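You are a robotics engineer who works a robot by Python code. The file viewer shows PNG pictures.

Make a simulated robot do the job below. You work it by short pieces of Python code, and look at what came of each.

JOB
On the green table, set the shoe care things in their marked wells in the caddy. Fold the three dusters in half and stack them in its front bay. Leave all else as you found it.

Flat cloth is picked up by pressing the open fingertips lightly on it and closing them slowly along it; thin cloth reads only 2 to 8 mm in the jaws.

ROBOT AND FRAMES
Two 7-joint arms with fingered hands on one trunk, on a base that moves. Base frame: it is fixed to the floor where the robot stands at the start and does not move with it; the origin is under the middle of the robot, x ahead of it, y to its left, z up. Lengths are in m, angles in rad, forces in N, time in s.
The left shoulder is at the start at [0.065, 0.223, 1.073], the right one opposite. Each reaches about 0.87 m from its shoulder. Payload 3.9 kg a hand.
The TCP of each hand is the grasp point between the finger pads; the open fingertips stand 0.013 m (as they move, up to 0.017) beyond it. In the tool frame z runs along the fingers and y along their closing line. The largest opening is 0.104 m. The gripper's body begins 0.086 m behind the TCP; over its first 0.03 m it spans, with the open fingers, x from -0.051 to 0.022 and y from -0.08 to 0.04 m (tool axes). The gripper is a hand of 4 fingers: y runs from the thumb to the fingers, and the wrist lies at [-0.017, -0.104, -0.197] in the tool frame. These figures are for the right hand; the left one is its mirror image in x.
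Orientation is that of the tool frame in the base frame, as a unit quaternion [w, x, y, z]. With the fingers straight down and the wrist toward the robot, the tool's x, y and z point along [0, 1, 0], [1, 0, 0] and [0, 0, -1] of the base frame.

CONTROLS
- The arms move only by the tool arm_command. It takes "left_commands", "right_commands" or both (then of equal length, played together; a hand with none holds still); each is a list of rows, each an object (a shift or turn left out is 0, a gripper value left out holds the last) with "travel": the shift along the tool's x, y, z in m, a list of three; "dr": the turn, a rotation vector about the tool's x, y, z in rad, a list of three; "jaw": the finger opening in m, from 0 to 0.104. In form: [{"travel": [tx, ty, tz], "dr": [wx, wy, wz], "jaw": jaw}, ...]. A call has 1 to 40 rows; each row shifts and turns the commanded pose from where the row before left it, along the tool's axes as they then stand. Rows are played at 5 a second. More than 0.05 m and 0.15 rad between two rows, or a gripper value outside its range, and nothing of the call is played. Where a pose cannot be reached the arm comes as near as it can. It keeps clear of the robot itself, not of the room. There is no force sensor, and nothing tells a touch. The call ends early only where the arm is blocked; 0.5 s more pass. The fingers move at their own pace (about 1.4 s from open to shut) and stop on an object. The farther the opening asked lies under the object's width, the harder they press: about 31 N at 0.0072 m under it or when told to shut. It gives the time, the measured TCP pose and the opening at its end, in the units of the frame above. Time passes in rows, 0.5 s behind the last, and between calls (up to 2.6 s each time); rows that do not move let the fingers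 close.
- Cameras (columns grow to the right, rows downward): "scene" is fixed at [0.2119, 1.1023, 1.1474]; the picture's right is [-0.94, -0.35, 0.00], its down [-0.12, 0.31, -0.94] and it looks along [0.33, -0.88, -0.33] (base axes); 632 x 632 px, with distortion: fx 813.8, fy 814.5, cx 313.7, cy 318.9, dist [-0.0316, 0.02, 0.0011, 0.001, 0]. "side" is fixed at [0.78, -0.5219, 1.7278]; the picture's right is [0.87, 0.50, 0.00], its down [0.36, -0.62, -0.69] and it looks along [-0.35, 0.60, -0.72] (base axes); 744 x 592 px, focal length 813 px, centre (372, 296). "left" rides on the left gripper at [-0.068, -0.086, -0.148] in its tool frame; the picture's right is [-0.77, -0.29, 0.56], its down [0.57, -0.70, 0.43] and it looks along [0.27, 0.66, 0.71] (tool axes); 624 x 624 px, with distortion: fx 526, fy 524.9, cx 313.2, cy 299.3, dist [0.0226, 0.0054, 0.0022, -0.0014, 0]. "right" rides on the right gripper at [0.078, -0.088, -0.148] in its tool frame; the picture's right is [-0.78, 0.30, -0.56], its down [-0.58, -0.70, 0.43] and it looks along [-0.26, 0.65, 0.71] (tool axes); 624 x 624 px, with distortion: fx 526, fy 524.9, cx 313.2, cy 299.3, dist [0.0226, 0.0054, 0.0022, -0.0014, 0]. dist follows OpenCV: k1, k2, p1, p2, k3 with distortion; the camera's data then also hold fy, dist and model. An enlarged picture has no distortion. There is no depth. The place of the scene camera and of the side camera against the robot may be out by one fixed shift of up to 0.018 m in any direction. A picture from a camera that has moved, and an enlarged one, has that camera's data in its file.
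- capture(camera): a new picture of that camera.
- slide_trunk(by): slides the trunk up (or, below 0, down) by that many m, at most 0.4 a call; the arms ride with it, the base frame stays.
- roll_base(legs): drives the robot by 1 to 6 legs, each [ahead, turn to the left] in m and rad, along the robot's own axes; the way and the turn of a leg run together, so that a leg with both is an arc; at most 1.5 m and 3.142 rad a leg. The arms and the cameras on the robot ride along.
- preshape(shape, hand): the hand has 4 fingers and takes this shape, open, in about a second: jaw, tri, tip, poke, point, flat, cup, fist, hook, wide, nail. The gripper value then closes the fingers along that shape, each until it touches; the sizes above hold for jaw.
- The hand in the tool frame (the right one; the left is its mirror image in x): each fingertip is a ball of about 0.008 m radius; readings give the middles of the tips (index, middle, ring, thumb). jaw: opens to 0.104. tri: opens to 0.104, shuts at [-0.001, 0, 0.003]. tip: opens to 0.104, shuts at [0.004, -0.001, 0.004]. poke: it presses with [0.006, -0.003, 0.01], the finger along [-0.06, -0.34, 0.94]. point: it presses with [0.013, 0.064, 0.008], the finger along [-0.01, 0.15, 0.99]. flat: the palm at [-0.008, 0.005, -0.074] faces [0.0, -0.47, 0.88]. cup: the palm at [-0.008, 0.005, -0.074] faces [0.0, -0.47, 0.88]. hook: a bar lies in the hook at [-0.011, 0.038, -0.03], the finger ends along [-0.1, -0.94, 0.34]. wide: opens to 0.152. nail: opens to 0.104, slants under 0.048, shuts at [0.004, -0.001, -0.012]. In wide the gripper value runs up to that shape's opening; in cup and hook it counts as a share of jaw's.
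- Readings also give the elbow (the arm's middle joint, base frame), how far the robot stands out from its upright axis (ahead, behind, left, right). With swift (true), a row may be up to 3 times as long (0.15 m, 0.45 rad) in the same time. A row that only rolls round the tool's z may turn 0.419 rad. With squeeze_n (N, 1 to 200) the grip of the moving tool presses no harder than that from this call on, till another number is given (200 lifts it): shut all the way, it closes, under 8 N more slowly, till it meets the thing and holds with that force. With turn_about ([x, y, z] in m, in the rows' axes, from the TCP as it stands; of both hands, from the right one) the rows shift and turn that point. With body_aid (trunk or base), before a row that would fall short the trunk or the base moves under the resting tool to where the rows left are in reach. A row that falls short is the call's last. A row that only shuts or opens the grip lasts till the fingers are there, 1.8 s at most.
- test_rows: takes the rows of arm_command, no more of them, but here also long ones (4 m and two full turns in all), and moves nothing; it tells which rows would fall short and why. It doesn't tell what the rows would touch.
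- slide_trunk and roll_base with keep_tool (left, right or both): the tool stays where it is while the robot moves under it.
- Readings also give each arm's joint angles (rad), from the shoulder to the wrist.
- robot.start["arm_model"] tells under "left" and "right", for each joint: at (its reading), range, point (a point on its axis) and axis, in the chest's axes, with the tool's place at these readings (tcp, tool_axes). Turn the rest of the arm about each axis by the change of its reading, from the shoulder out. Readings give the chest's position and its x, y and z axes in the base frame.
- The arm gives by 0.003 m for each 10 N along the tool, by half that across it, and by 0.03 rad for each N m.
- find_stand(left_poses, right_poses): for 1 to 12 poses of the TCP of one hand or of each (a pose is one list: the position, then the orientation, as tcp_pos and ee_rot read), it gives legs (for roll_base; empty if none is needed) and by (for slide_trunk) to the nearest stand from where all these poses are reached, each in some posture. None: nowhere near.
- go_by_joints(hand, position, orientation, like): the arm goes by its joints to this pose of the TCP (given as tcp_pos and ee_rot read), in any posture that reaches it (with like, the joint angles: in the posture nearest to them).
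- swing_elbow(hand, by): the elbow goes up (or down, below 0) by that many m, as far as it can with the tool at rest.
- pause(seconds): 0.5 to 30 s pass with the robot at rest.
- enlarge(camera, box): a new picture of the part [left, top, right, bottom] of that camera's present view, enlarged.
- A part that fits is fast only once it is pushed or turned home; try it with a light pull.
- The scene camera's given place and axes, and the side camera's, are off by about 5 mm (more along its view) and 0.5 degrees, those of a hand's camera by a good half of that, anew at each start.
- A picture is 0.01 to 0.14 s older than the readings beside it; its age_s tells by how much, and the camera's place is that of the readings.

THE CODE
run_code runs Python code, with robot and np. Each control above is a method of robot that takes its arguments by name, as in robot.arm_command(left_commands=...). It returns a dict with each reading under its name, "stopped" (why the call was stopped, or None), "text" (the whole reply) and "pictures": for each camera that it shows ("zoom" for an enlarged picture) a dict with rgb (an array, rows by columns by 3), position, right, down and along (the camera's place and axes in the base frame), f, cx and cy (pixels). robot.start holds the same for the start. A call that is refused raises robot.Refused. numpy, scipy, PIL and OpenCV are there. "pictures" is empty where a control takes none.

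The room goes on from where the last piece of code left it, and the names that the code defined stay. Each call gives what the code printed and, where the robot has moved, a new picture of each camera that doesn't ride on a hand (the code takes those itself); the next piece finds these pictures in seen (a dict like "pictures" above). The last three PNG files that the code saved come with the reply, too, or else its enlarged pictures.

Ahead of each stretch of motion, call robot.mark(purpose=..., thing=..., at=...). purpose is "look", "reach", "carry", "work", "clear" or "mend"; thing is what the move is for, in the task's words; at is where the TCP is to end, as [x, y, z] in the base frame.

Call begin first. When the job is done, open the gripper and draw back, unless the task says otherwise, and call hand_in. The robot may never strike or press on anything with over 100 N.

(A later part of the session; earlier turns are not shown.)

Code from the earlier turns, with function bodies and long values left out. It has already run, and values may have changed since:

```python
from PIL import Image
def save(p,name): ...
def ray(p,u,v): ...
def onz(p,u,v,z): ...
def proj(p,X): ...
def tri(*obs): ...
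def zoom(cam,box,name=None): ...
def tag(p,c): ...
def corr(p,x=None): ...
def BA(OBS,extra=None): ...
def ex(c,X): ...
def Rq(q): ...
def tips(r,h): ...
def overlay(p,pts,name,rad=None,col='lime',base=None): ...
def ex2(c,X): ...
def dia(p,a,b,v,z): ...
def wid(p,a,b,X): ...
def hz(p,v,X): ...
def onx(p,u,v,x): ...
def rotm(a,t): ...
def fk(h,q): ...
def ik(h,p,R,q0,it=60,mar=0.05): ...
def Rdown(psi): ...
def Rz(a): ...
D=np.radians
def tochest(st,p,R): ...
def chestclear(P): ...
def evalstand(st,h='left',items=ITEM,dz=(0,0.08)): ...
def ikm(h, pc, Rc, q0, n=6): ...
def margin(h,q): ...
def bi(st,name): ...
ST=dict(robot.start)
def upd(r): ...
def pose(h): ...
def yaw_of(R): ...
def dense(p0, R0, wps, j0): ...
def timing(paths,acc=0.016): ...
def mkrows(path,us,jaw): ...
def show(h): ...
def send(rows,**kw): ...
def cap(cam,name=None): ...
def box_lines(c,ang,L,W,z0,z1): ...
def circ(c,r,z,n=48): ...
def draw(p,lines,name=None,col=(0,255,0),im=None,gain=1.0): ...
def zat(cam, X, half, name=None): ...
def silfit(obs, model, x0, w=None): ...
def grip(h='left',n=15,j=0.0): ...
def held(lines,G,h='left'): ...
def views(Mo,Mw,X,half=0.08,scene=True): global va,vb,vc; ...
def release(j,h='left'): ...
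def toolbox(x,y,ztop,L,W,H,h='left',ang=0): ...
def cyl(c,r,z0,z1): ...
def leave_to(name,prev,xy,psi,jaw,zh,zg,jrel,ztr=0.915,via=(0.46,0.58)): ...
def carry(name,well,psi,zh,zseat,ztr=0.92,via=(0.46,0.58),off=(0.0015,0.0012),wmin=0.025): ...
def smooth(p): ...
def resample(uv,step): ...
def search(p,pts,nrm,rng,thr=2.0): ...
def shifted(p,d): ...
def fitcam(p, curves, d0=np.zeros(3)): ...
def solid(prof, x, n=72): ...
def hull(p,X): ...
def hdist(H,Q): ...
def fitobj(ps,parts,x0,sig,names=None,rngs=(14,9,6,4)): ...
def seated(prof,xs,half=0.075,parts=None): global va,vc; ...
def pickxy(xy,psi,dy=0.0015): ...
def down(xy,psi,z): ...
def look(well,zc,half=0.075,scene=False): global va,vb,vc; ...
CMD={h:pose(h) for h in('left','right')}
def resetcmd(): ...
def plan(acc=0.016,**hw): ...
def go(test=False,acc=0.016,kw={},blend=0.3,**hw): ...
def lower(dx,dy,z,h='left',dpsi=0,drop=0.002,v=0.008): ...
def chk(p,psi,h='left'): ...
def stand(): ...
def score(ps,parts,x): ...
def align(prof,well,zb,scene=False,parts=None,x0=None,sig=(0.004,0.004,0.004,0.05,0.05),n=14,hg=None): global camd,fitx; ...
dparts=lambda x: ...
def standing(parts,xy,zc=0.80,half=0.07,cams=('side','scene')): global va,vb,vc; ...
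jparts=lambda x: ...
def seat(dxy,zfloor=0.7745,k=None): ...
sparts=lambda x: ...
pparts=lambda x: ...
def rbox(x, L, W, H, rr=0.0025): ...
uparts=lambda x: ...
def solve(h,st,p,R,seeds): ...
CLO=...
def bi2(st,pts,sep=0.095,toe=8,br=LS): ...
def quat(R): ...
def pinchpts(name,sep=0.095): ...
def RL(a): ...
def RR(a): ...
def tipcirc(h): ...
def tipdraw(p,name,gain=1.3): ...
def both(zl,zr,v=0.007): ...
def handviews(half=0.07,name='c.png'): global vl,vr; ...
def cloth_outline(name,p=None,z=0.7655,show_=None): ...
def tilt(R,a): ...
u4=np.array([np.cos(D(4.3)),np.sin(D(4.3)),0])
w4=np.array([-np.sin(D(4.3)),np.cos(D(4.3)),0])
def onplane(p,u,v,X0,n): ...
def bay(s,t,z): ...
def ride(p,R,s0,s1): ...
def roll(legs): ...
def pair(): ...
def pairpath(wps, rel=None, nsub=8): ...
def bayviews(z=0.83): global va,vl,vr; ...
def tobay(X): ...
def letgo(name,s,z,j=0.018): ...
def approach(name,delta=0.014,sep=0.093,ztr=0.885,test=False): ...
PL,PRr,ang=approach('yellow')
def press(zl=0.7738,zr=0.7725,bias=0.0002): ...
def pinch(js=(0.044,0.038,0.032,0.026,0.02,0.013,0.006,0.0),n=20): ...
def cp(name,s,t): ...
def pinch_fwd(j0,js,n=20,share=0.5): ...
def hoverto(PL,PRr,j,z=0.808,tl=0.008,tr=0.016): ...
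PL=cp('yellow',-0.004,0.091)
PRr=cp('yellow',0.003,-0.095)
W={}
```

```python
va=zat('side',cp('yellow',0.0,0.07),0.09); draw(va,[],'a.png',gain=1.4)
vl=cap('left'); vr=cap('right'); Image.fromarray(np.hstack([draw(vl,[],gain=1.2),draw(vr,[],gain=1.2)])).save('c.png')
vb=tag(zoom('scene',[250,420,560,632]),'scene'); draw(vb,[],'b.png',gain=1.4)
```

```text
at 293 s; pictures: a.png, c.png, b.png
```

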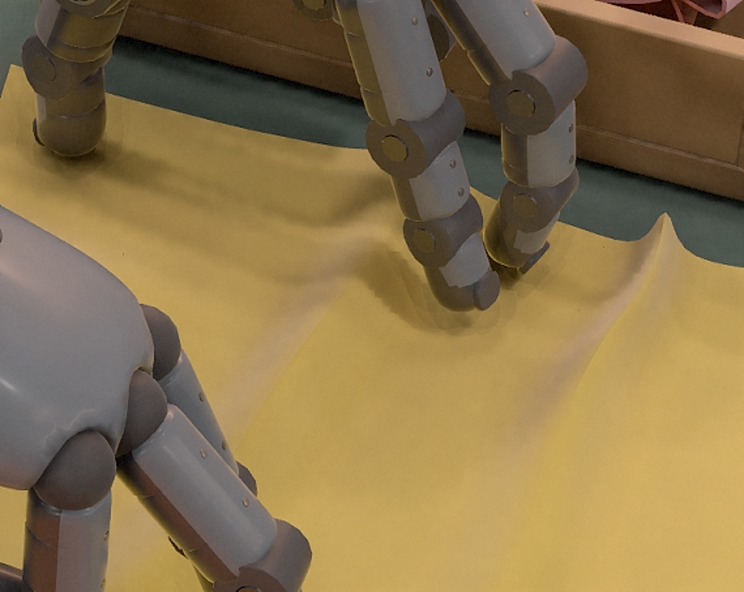

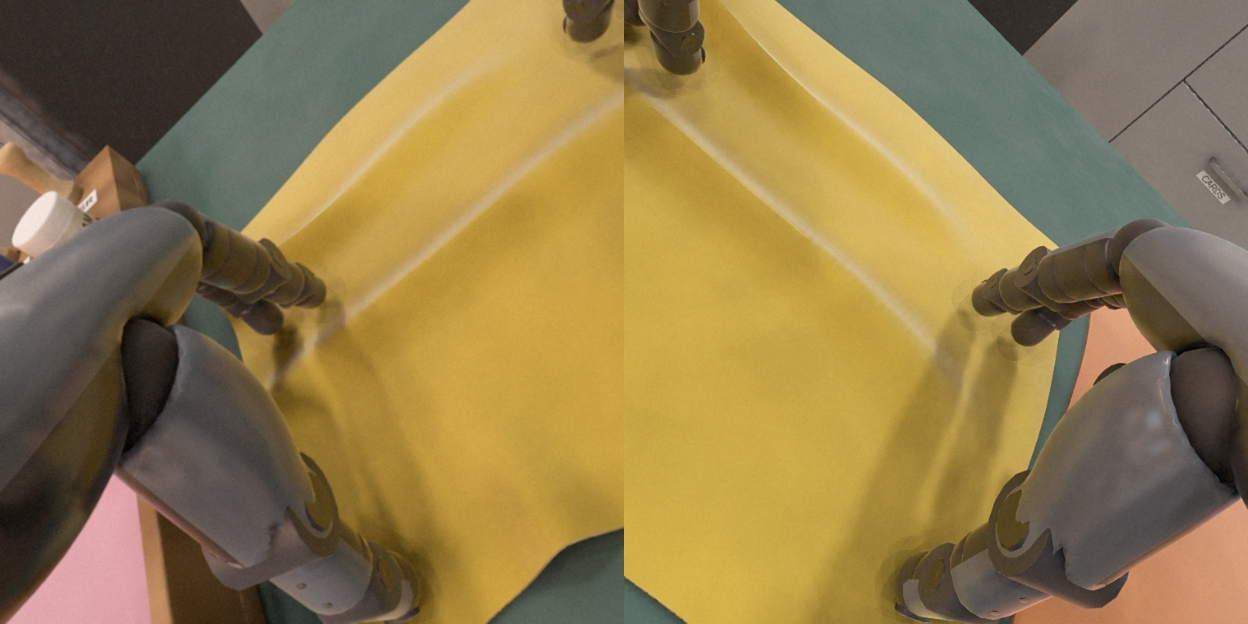

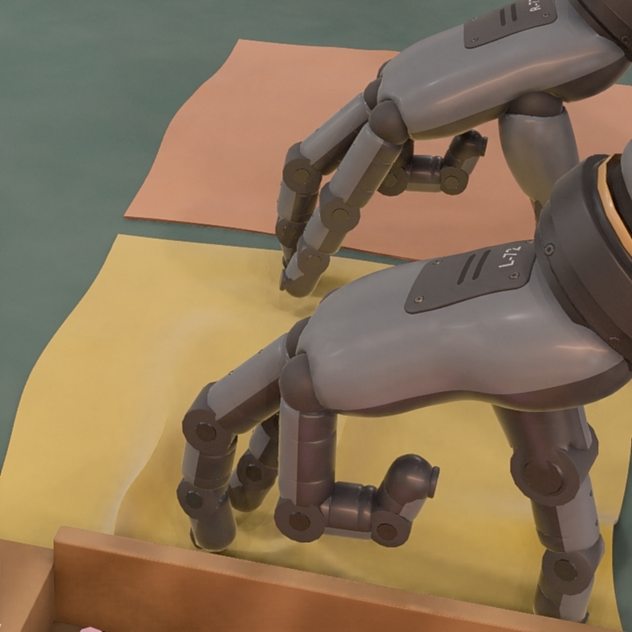

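```python
print(CLO)
show('left');show('right')
```

```text
{'pink': array([[ 0.2578, -0.1028,  0.7655],
       [ 0.5091, -0.086 ,  0.7655],
       [ 0.4907,  0.1621,  0.7655],
       [ 0.239 ,  0.1456,  0.7655]]), 'orange': array([[0.2332, 0.1604, 0.7655],
       [0.4854, 0.1762, 0.7655],
       [0.4664, 0.4252, 0.7655],
       [0.2151, 0.409 , 0.7655]]), 'yellow': array([[0.2097, 0.4226, 0.7655],
       [0.4619, 0.4387, 0.7655],
       [0.4429, 0.6872, 0.7655],
       [0.1918, 0.6699, 0.7655]])}
left tcp [0.2871 0.6426 0.7779] yaw -1.86 z-axis [ 0.0678 -0.0039 -0.9977] w 0.092 q [ 0.13  0.61 -0.8   1.94  0.24 -0.9   0.42]
right tcp [0.3097 0.4579 0.7775] yaw 10.06 z-axis [ 0.0709  0.0162 -0.9974] w 0.0896 q [ 1.    0.84 -1.93  2.14  0.14 -1.53  2.35]
at 293 s; pictures: none, as the robot has not moved
```

```python
cloth_outline('yellow')
p=cap('side'); Image.fromarray(np.asarray(p['rgb']).astype(np.uint8)).save('b.png')
handviews(0.09)
print(tips(ST,'left'),tips(ST,'right'))
```

```text
[[0.3429 0.6292 0.7791]
 [0.3467 0.652  0.7773]
 [0.2774 0.6727 0.8315]
 [0.2316 0.6434 0.7726]] [[0.3656 0.4798 0.7783]
 [0.3709 0.4576 0.7774]
 [0.305  0.4262 0.8305]
 [0.2611 0.4499 0.7724]]
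at 295 s; pictures: a.png, b.png, c.png
```

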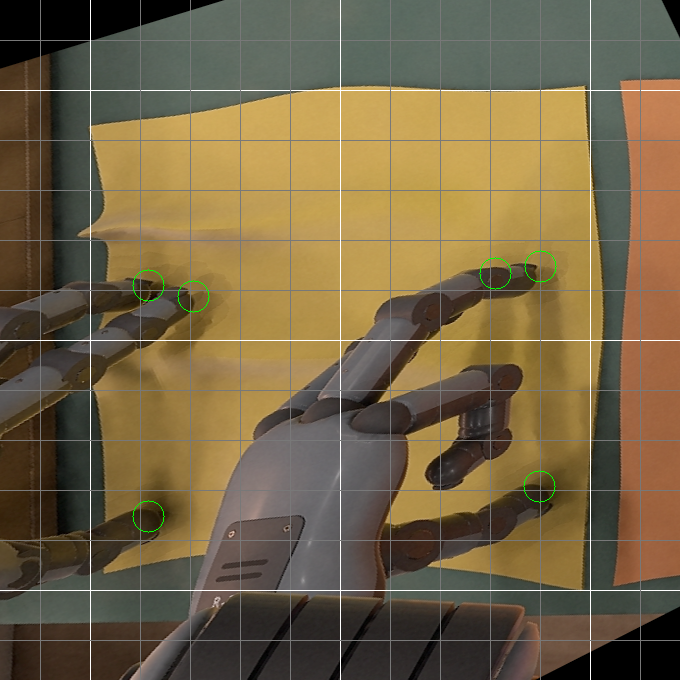

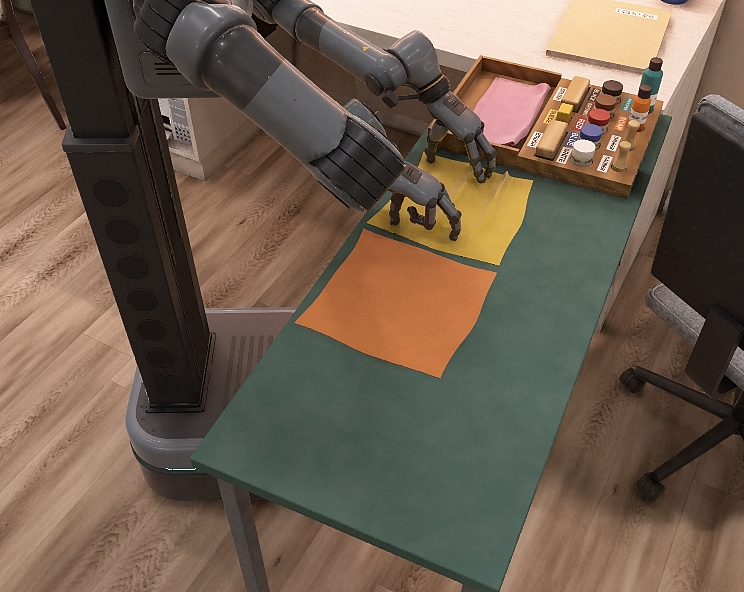

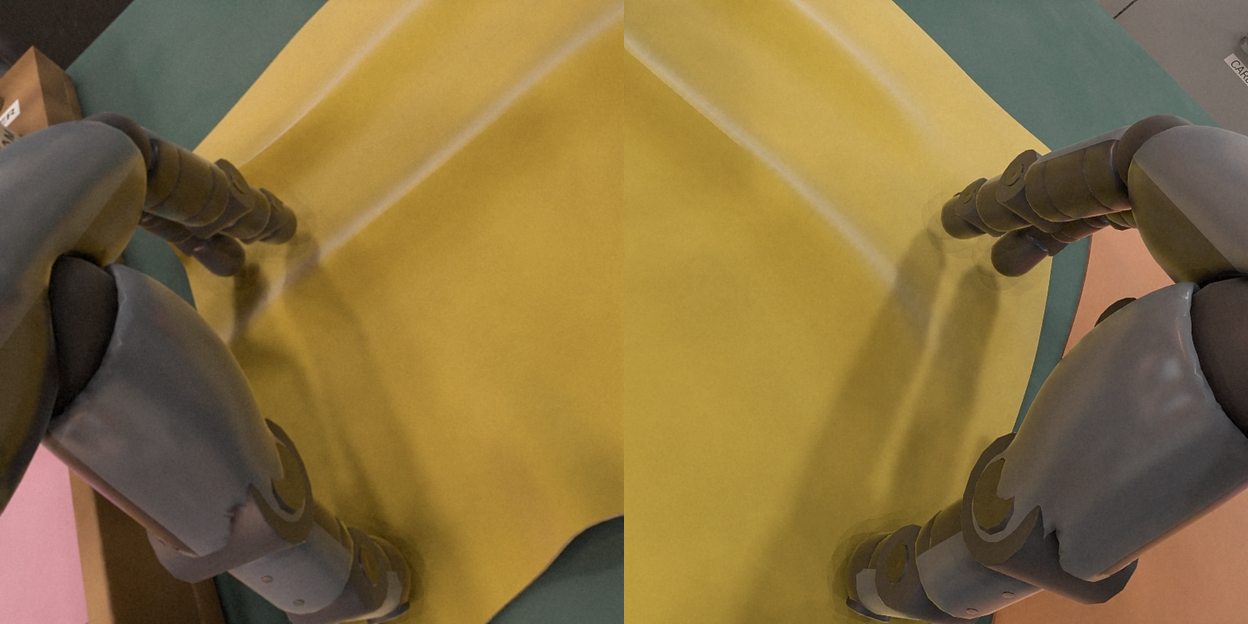

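```python
PL=cp('yellow',0.005,0.098); PRr=cp('yellow',0.003,-0.092)
robot.mark(purpose='reach',thing='yellow duster',at=[float(PRr[0]),float(PRr[1]),0.776])
W={h:[dict(p=np.r_[CMD[h][0][:2],0.791],v=0.012,b=0.004),dict(p=(P[0],P[1],0.791),R=R,v=0.012)] for h,P,R in(('left',PL,tilt(RL(ang),0.008)),('right',PRr,tilt(RR(ang),0.016)))}
pl=plan(**W); rows={h:pl[h][0]+[{},{}] for h in pl}
print(len(rows['left']))
for h in rows: rows[h][2]['jaw']=0.036; CMD[h]=(pl[h][1][-1],pl[h][2][-1].as_matrix())
send(rows)
for h in CMD: print(h,tips(ST,h)[[0,1,3]],ST[h+'_fingertips'])
cloth_outline('yellow'); handviews(0.07)
```

```text
7
left tcp [0.3241 0.6523 0.7911] yaw -1.94 z-axis [ 0.0057 -0.0001 -1.    ] w 0.0364 q [ 0.29  0.56 -0.8   1.85  0.36 -1.    0.39]
right tcp [0.3352 0.4632 0.7912] yaw 10.14 z-axis [ 0.0156 -0.     -0.9999] w 0.0356 q [ 1.05  0.9  -1.88  2.15  0.25 -1.44  2.27]
left [[0.3504 0.6426 0.7876]
 [0.3494 0.6624 0.7878]
 [0.3011 0.6538 0.7888]] [[-0.0088, 0.0266, 0.0036], [0.011, 0.0249, 0.0034], [0.0297, -0.007, -0.0543], [0.0007, -0.023, 0.0022]]
right [[0.357  0.4773 0.7874]
 [0.3617 0.4569 0.7891]
 [0.3123 0.4601 0.7875]] [[0.01, 0.0239, 0.0041], [-0.0109, 0.0249, 0.0025], [-0.0294, -0.0078, -0.0553], [0.001, -0.0231, 0.0033]]
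at 297 s; pictures: scene, side, a.png, c.png
```

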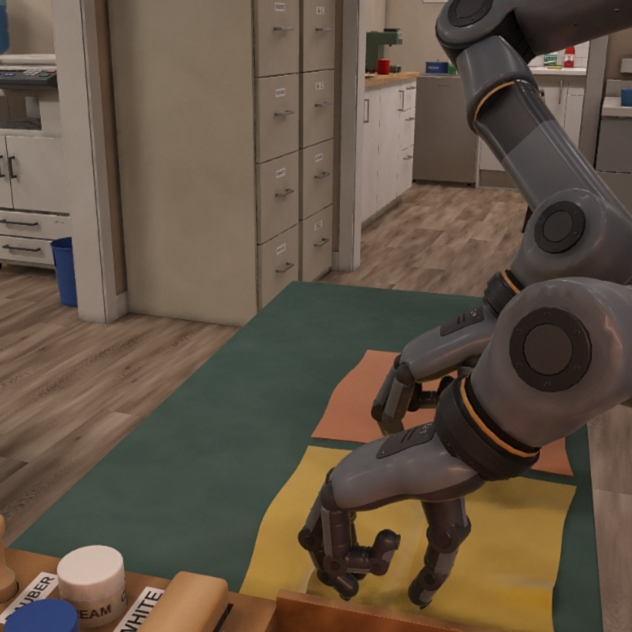

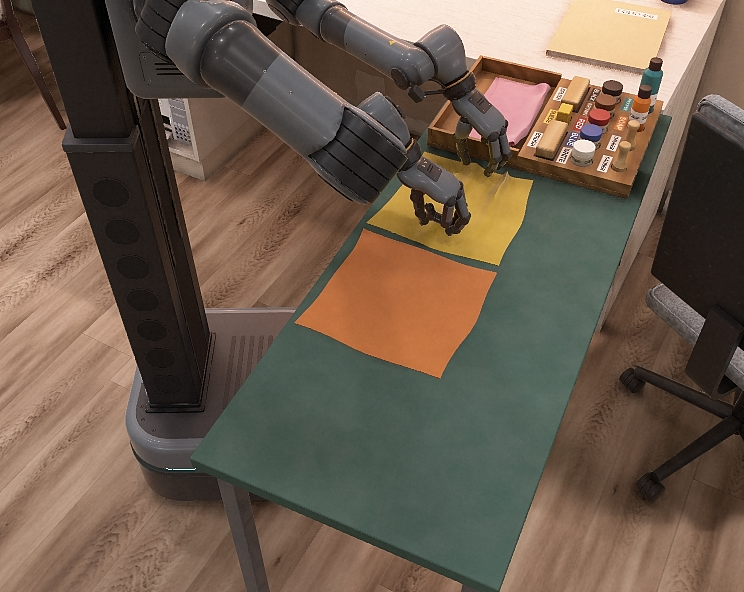

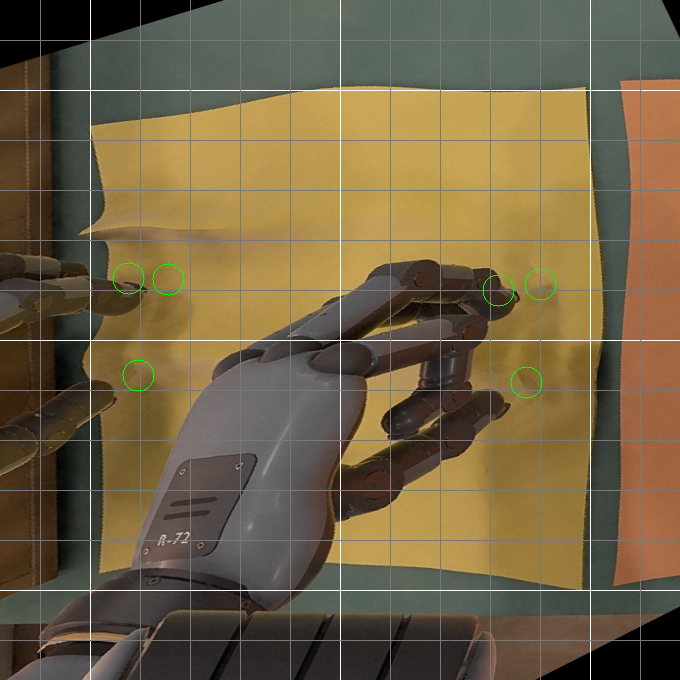

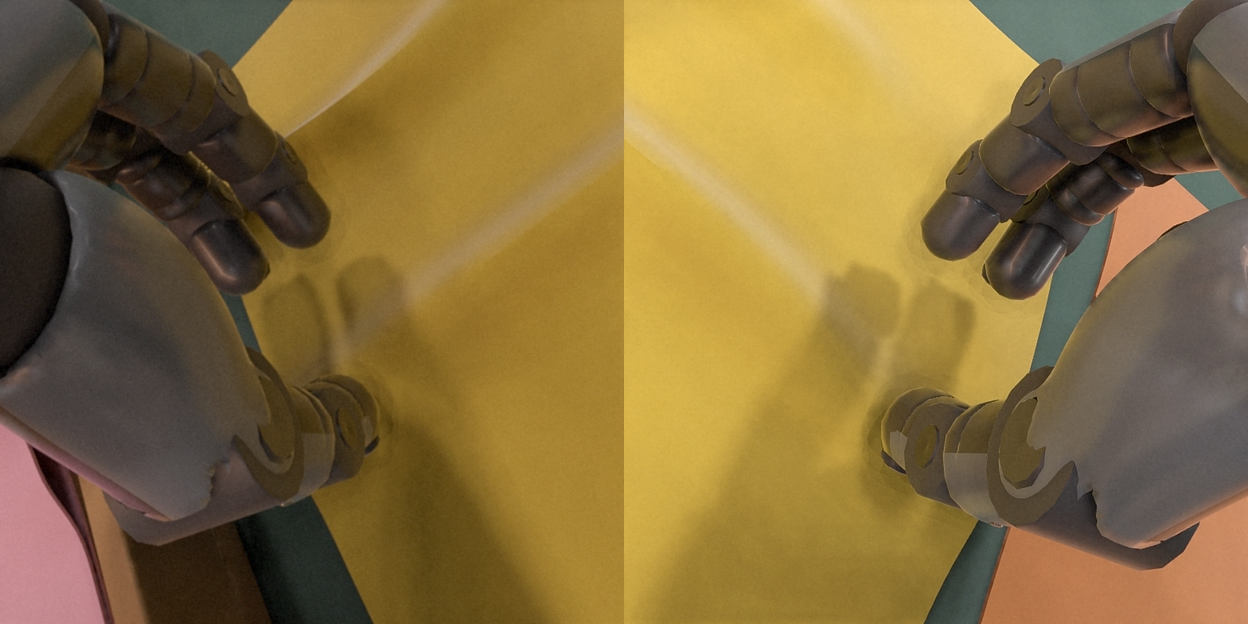

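```python
W={}
for h,z,a,ds in(('left',0.7738,0.016,-0.002),('right',0.7725,-0.004,-0.001)):
    p,R=CMD[h]; q=p+ds*u4
    W[h]=[dict(p=np.r_[q[:2],z+0.008],R=tilt(R,a),b=0.0,v=0.008),dict(p=np.r_[q[:2],z],v=0.006)]
go(blend=0,**W)
for h in W: print(h,'short by',round(pose(h)[0][2]-CMD[h][0][2],4),'tips z',tips(ST,h)[[0,1,3],2],ST[h+'_fingertips'])
cloth_outline('yellow'); handviews(0.06)
```

```text
rows 3
left tcp [0.3217 0.6518 0.7772] yaw -1.95 z-axis [ 0.0255  0.0024 -0.9997] w 0.0366 q [ 0.27  0.56 -0.82  1.82  0.33 -0.94  0.4 ]
right tcp [0.3339 0.4632 0.7759] yaw 10.23 z-axis [ 0.0154  0.0028 -0.9999] w 0.0352 q [ 1.02  0.88 -1.89  2.1   0.22 -1.42  2.28]
left short by 0.0034 tips z [0.7742 0.774  0.7729] [[-0.0088, 0.0266, 0.0036], [0.0108, 0.0261, 0.0039], [0.0297, -0.007, -0.0543], [0.0003, -0.0274, 0.0036]]
right short by 0.0034 tips z [0.7722 0.7723 0.7721] [[0.0091, 0.0261, 0.0041], [-0.0116, 0.0262, 0.004], [-0.0301, -0.0073, -0.0544], [-0.001, -0.0258, 0.0034]]
at 298 s; pictures: scene, side, a.png, c.png
```

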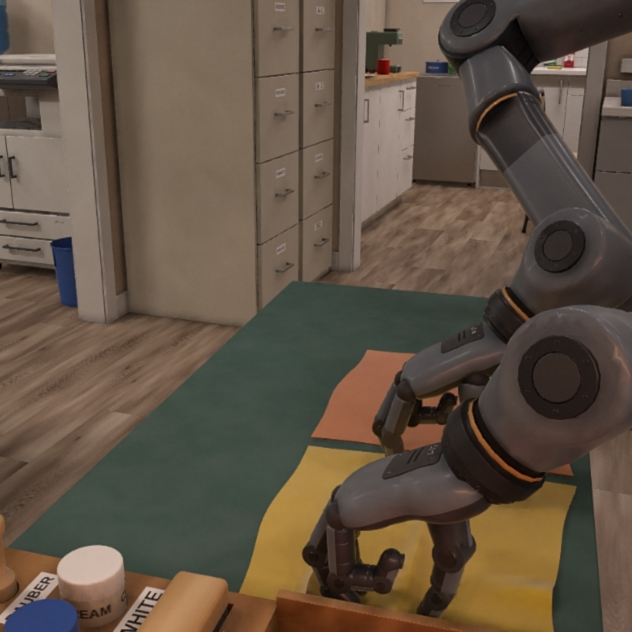

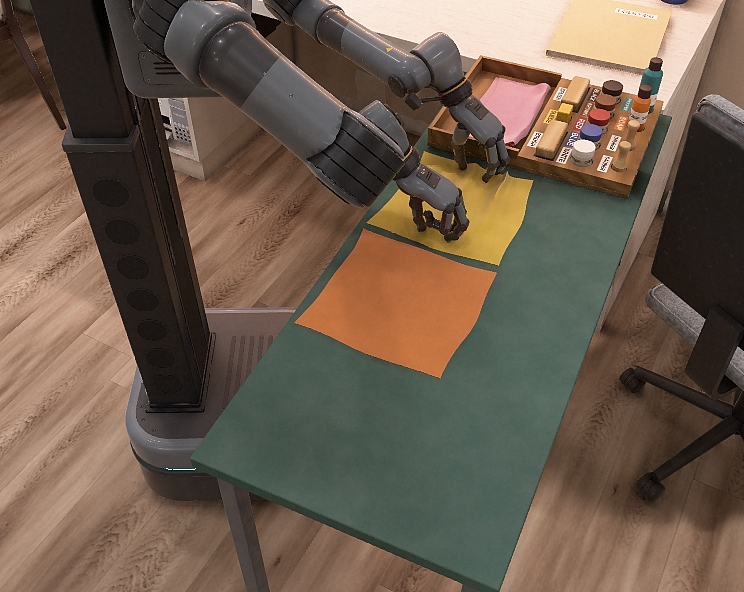

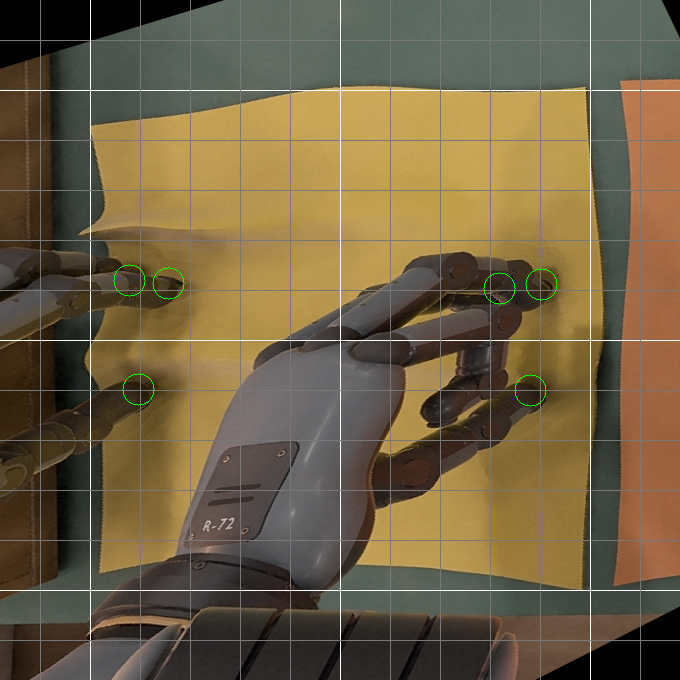

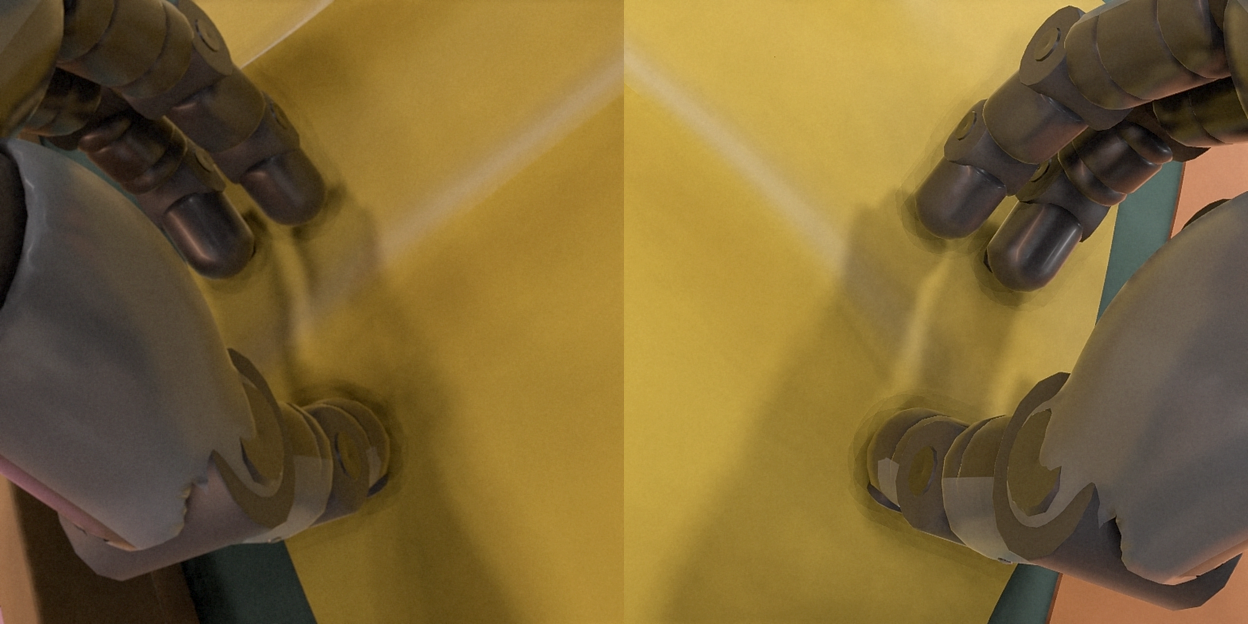

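```python
robot.mark(purpose='reach',thing='yellow duster',at=[float(CMD['right'][0][0]),float(CMD['right'][0][1]),0.776])
pinch((0.032,0.028,0.024,0.02,0.016,0.012,0.008,0.004,0.0),20)
for h in CMD:
    t=np.array(ST[h+'_fingertips']); print(h,np.linalg.norm(t[:2]-t[3],axis=1).round(4))
cloth_outline('yellow'); handviews(0.06)
```

```text
left tcp [0.3228 0.6523 0.776 ] yaw -1.95 z-axis [ 0.0297  0.0009 -0.9996] w 0.0086 q [ 0.27  0.56 -0.82  1.82  0.32 -0.93  0.4 ]
right tcp [0.3347 0.4632 0.7746] yaw 10.14 z-axis [ 0.0138  0.0041 -0.9999] w 0.0082 q [ 1.02  0.88 -1.89  2.1   0.22 -1.42  2.28]
[[-0.0081, 0.013, 0.0028], [0.0114, 0.0102, 0.0018], [0.0298, -0.0056, -0.0639], [-0.0005, -0.0035, 0.0]] [[0.0081, 0.0122, 0.0036], [-0.0111, 0.0079, 0.0014], [-0.0296, -0.0058, -0.0628], [0.0007, -0.0027, 0.0002]]
left [0.0184 0.0182]
right [0.017  0.0159]
at 303 s; pictures: scene, side, a.png, c.png
```

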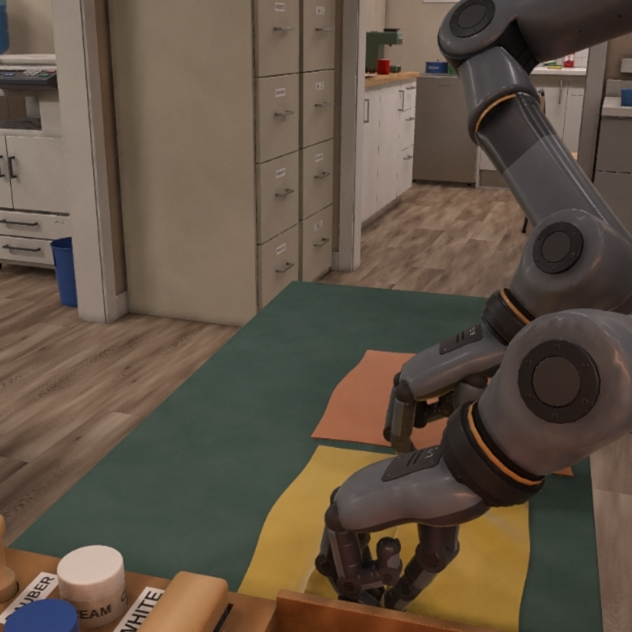

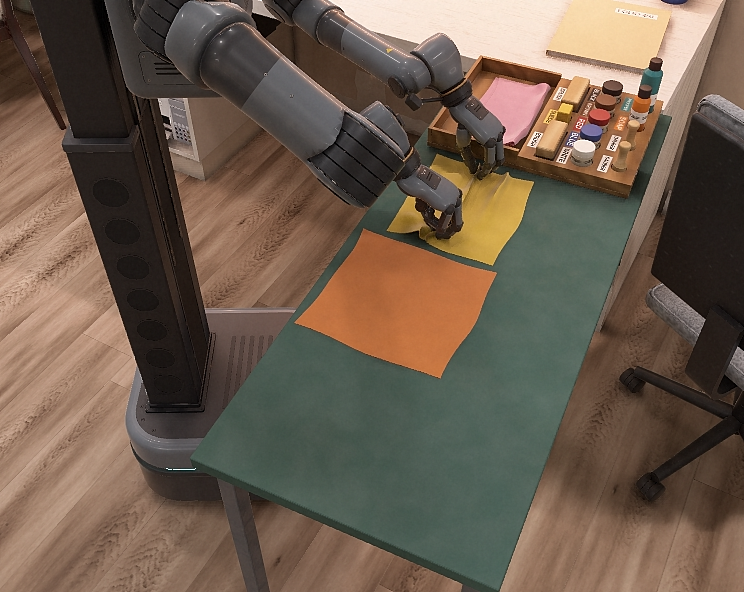

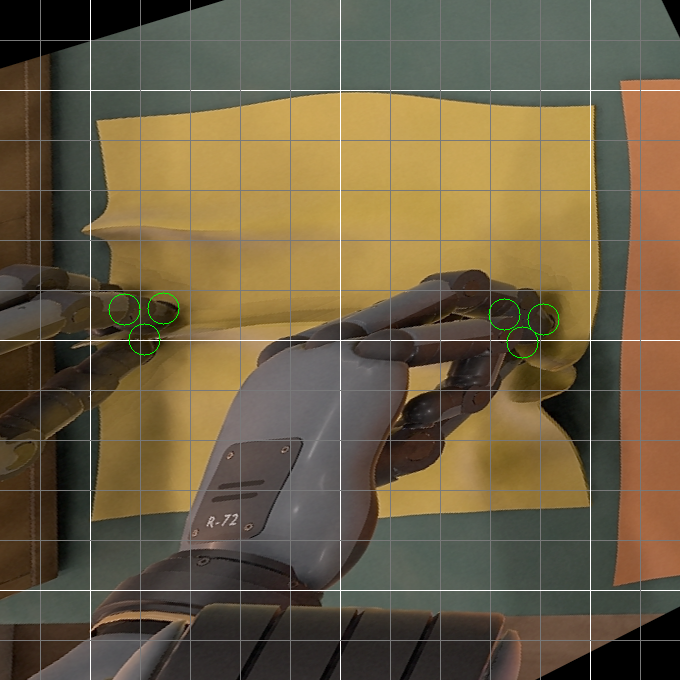

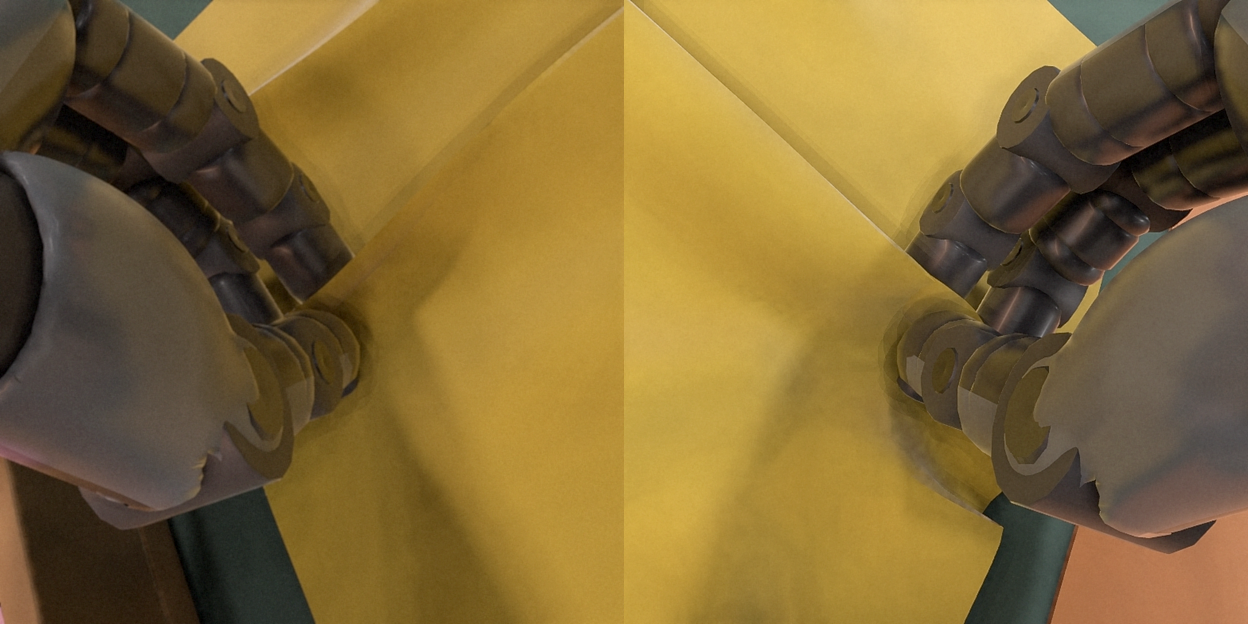

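```python
robot.mark(purpose='work',thing='yellow duster',at=[float(CMD['right'][0][0]),float(CMD['right'][0][1]),0.94])
m,a,rel=pair(); print(m,np.degrees(a),rel['left'][0])
go(acc=0.008,**pairpath([dict(p=np.r_[m[:2],0.80],v=0.01,b=0.0),dict(p=np.r_[m[:2],0.94],v=0.025)]))
for h in CMD:
    t=np.array(ST[h+'_fingertips']); print(h,np.linalg.norm(t[:2]-t[3],axis=1).round(4))
zat('scene',np.r_[m[:2],0.87],0.16,'a.png'); zat('side',np.r_[m[:2],0.87],0.18,'b.png'); handviews(0.09)
```

```text
[0.3288 0.5578 0.7732] 3.9984460501317307 [0.     0.095  0.0007]
rows 11
left tcp [0.3222 0.6532 0.9406] yaw -1.78 z-axis [ 0.0241  0.001  -0.9997] w 0.0068 q [ 0.43  0.64 -0.66  2.15  0.54 -1.34  0.45]
right tcp [0.3346 0.4628 0.9391] yaw 10.14 z-axis [ 0.0085  0.0007 -1.    ] w 0.008 q [ 1.26  1.12 -1.68  2.49  0.58 -1.59  2.15]
left [0.0186 0.018 ]
right [0.017  0.0159]
at 306 s; pictures: scene, side, a.png, b.png, c.png
```

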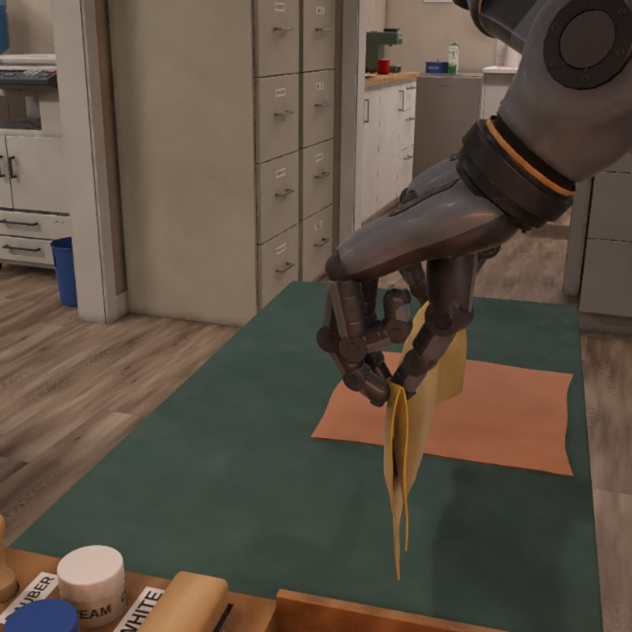

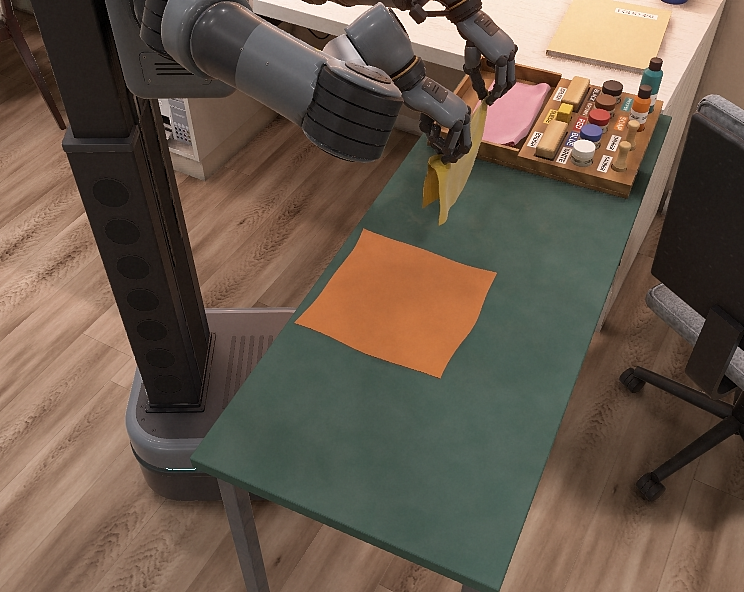

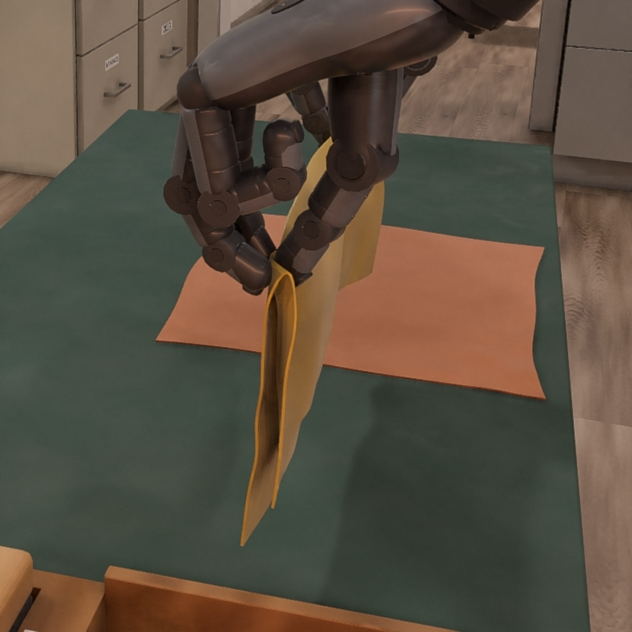

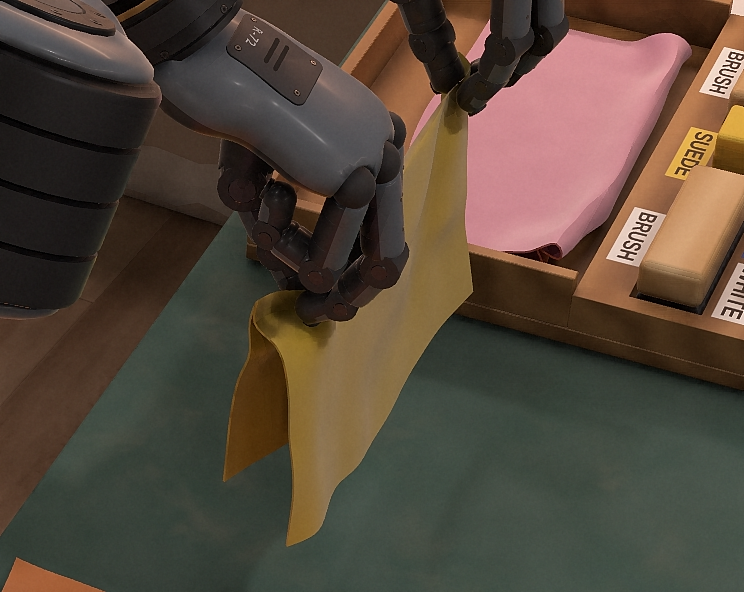

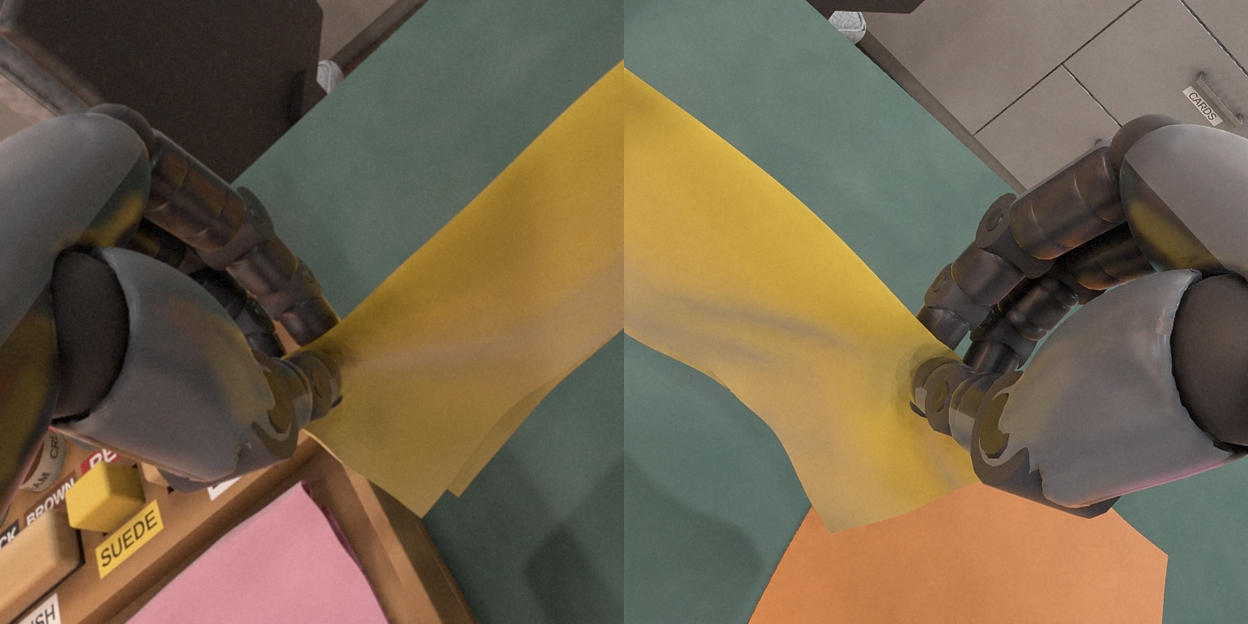

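```python
ps=zat('scene',np.r_[m[:2],0.87],0.16); pd=zat('side',np.r_[m[:2],0.87],0.18)
def rel_(X): 
    d=np.array(X)-CMD['left'][0]*0.5-CMD['right'][0]*0.5; return np.round([d@u4,d@w4,d[2]],4)
try:
    for nm,obs in dict(Llong=[(ps,(243,546)),(pd,(472,291)),(vl,(459,496))],Lshort=[(ps,(274,508)),(vl,(424,517))],Rshort=[(ps,(372,273)),(pd,(225,481)),(vr,(208,532))]).items():
        X=tri(obs); print(nm,X)
except Exception as e: print(e)
```

```text
tuple indices must be integers or slices, not str
at 309 s; pictures: 462_zoom.png, 463_zoom.png
```

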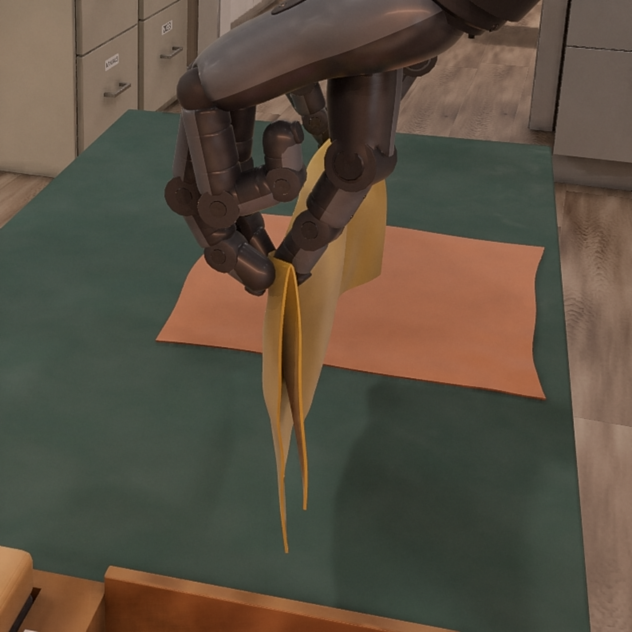

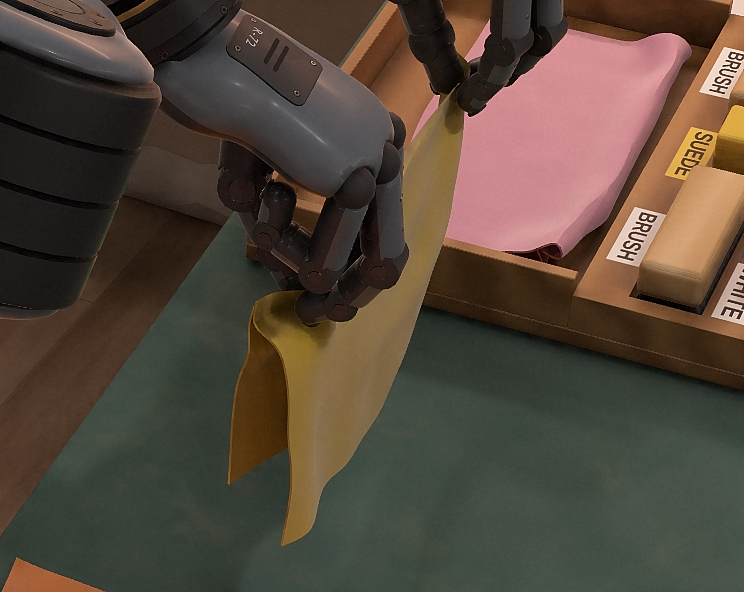

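```python
def onplane(p,u,v,P0,n):
    o,d=ray(p,u,v); return o+d*np.dot(P0-o,n)/np.dot(d,n)
mid=0.5*(pose('left')[0]+pose('right')[0])
def rel_(X): 
    d=np.array(X)-mid; return np.round([d@u4,d@w4,d[2]],4)
X,e=tri((ps,381,277),(pd,229,484)); print('Rshort',rel_(X),e)
for t in (0.11,0.118):
    print(t,'Llong',rel_(onplane(ps,287,552,mid+t*w4,w4)),'Lshort',rel_(onplane(ps,305,509,mid+t*w4,w4)),'top',rel_(onplane(ps,290,264,mid+t*w4,w4)))
for t in (-0.12,-0.13):
    print(t,'Rlong',rel_(onplane(pd,283,546,mid+t*w4,w4)),'Rshort',rel_(onplane(pd,229,484,mid+t*w4,w4)),'top',rel_(onplane(pd,255,305,mid+t*w4,w4)))
print(tobay(mid))
```

```text
Rshort [-0.0158 -0.1228 -0.0954] [0.0021, 0.0021]
0.11 Llong [-0.0049  0.11   -0.1268] Lshort [-0.0119  0.11   -0.1032] top [-0.0013  0.11    0.0107]
0.118 Llong [-0.0062  0.118  -0.1208] Lshort [-0.0131  0.118  -0.0976] top [-0.0026  0.118   0.0142]
-0.12 Rlong [ 0.0143 -0.12   -0.1253] Rshort [-0.0148 -0.12   -0.0979] top [-0.0074 -0.12    0.0071]
-0.13 Rlong [ 0.0178 -0.13   -0.116 ] Rshort [-0.0109 -0.13   -0.089 ] top [-0.0036 -0.13    0.015 ]
[ 0.1104 -0.2963  0.9398]
at 309 s; pictures: none, as the robot has not moved
```

```python
robot.mark(purpose='carry',thing='yellow duster',at=bay(0.138,-0.09,0.806).tolist())
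m,a,rel=pair()
W=pairpath([dict(p=bay(0.085,-0.22,0.962),b=0.04,v=0.03),dict(p=bay(0.046,0.005,0.958),a=D(5.5),b=0.03,v=0.035),dict(p=bay(0.046,0.005,0.91),a=D(5.5),v=0.015)])
r=go(test=True,acc=0.008,**W)
if 'every row is in reach' in r['text']:
    go(acc=0.008,**W); bayviews(); zat('scene',bay(0.07,0,0.85),0.1,'b.png')
```

```text
rows 15
every row is in reach
left fingertips at the last pose, as now bent (base frame): [[0.239, 0.938, 0.907], [0.234, 0.957, 0.908], [0.22, 0.977, 0.974], [0.223, 0.944, 0.909]]
right fingertips at the last pose, as now bent (base frame): [[0.255, 0.768, 0.907], [0.254, 0.748, 0.907], [0.245, 0.727, 0.974], [0.242, 0.758, 0.909]]
rows 15
left tcp [0.2254 0.946  0.9103] yaw -0.16 z-axis [ 0.0226 -0.0029 -0.9997] w 0.0054 q [ 0.25  0.94 -0.15  1.73  1.16 -1.13 -0.27]
right tcp [0.2444 0.7576 0.9089] yaw 11.61 z-axis [ 0.0087 -0.002  -1.    ] w 0.008 q [ 1.47  0.04 -1.59  1.41  0.86 -1.58  2.1 ]
at 313 s; pictures: scene, side, a.png, c.png, b.png
```

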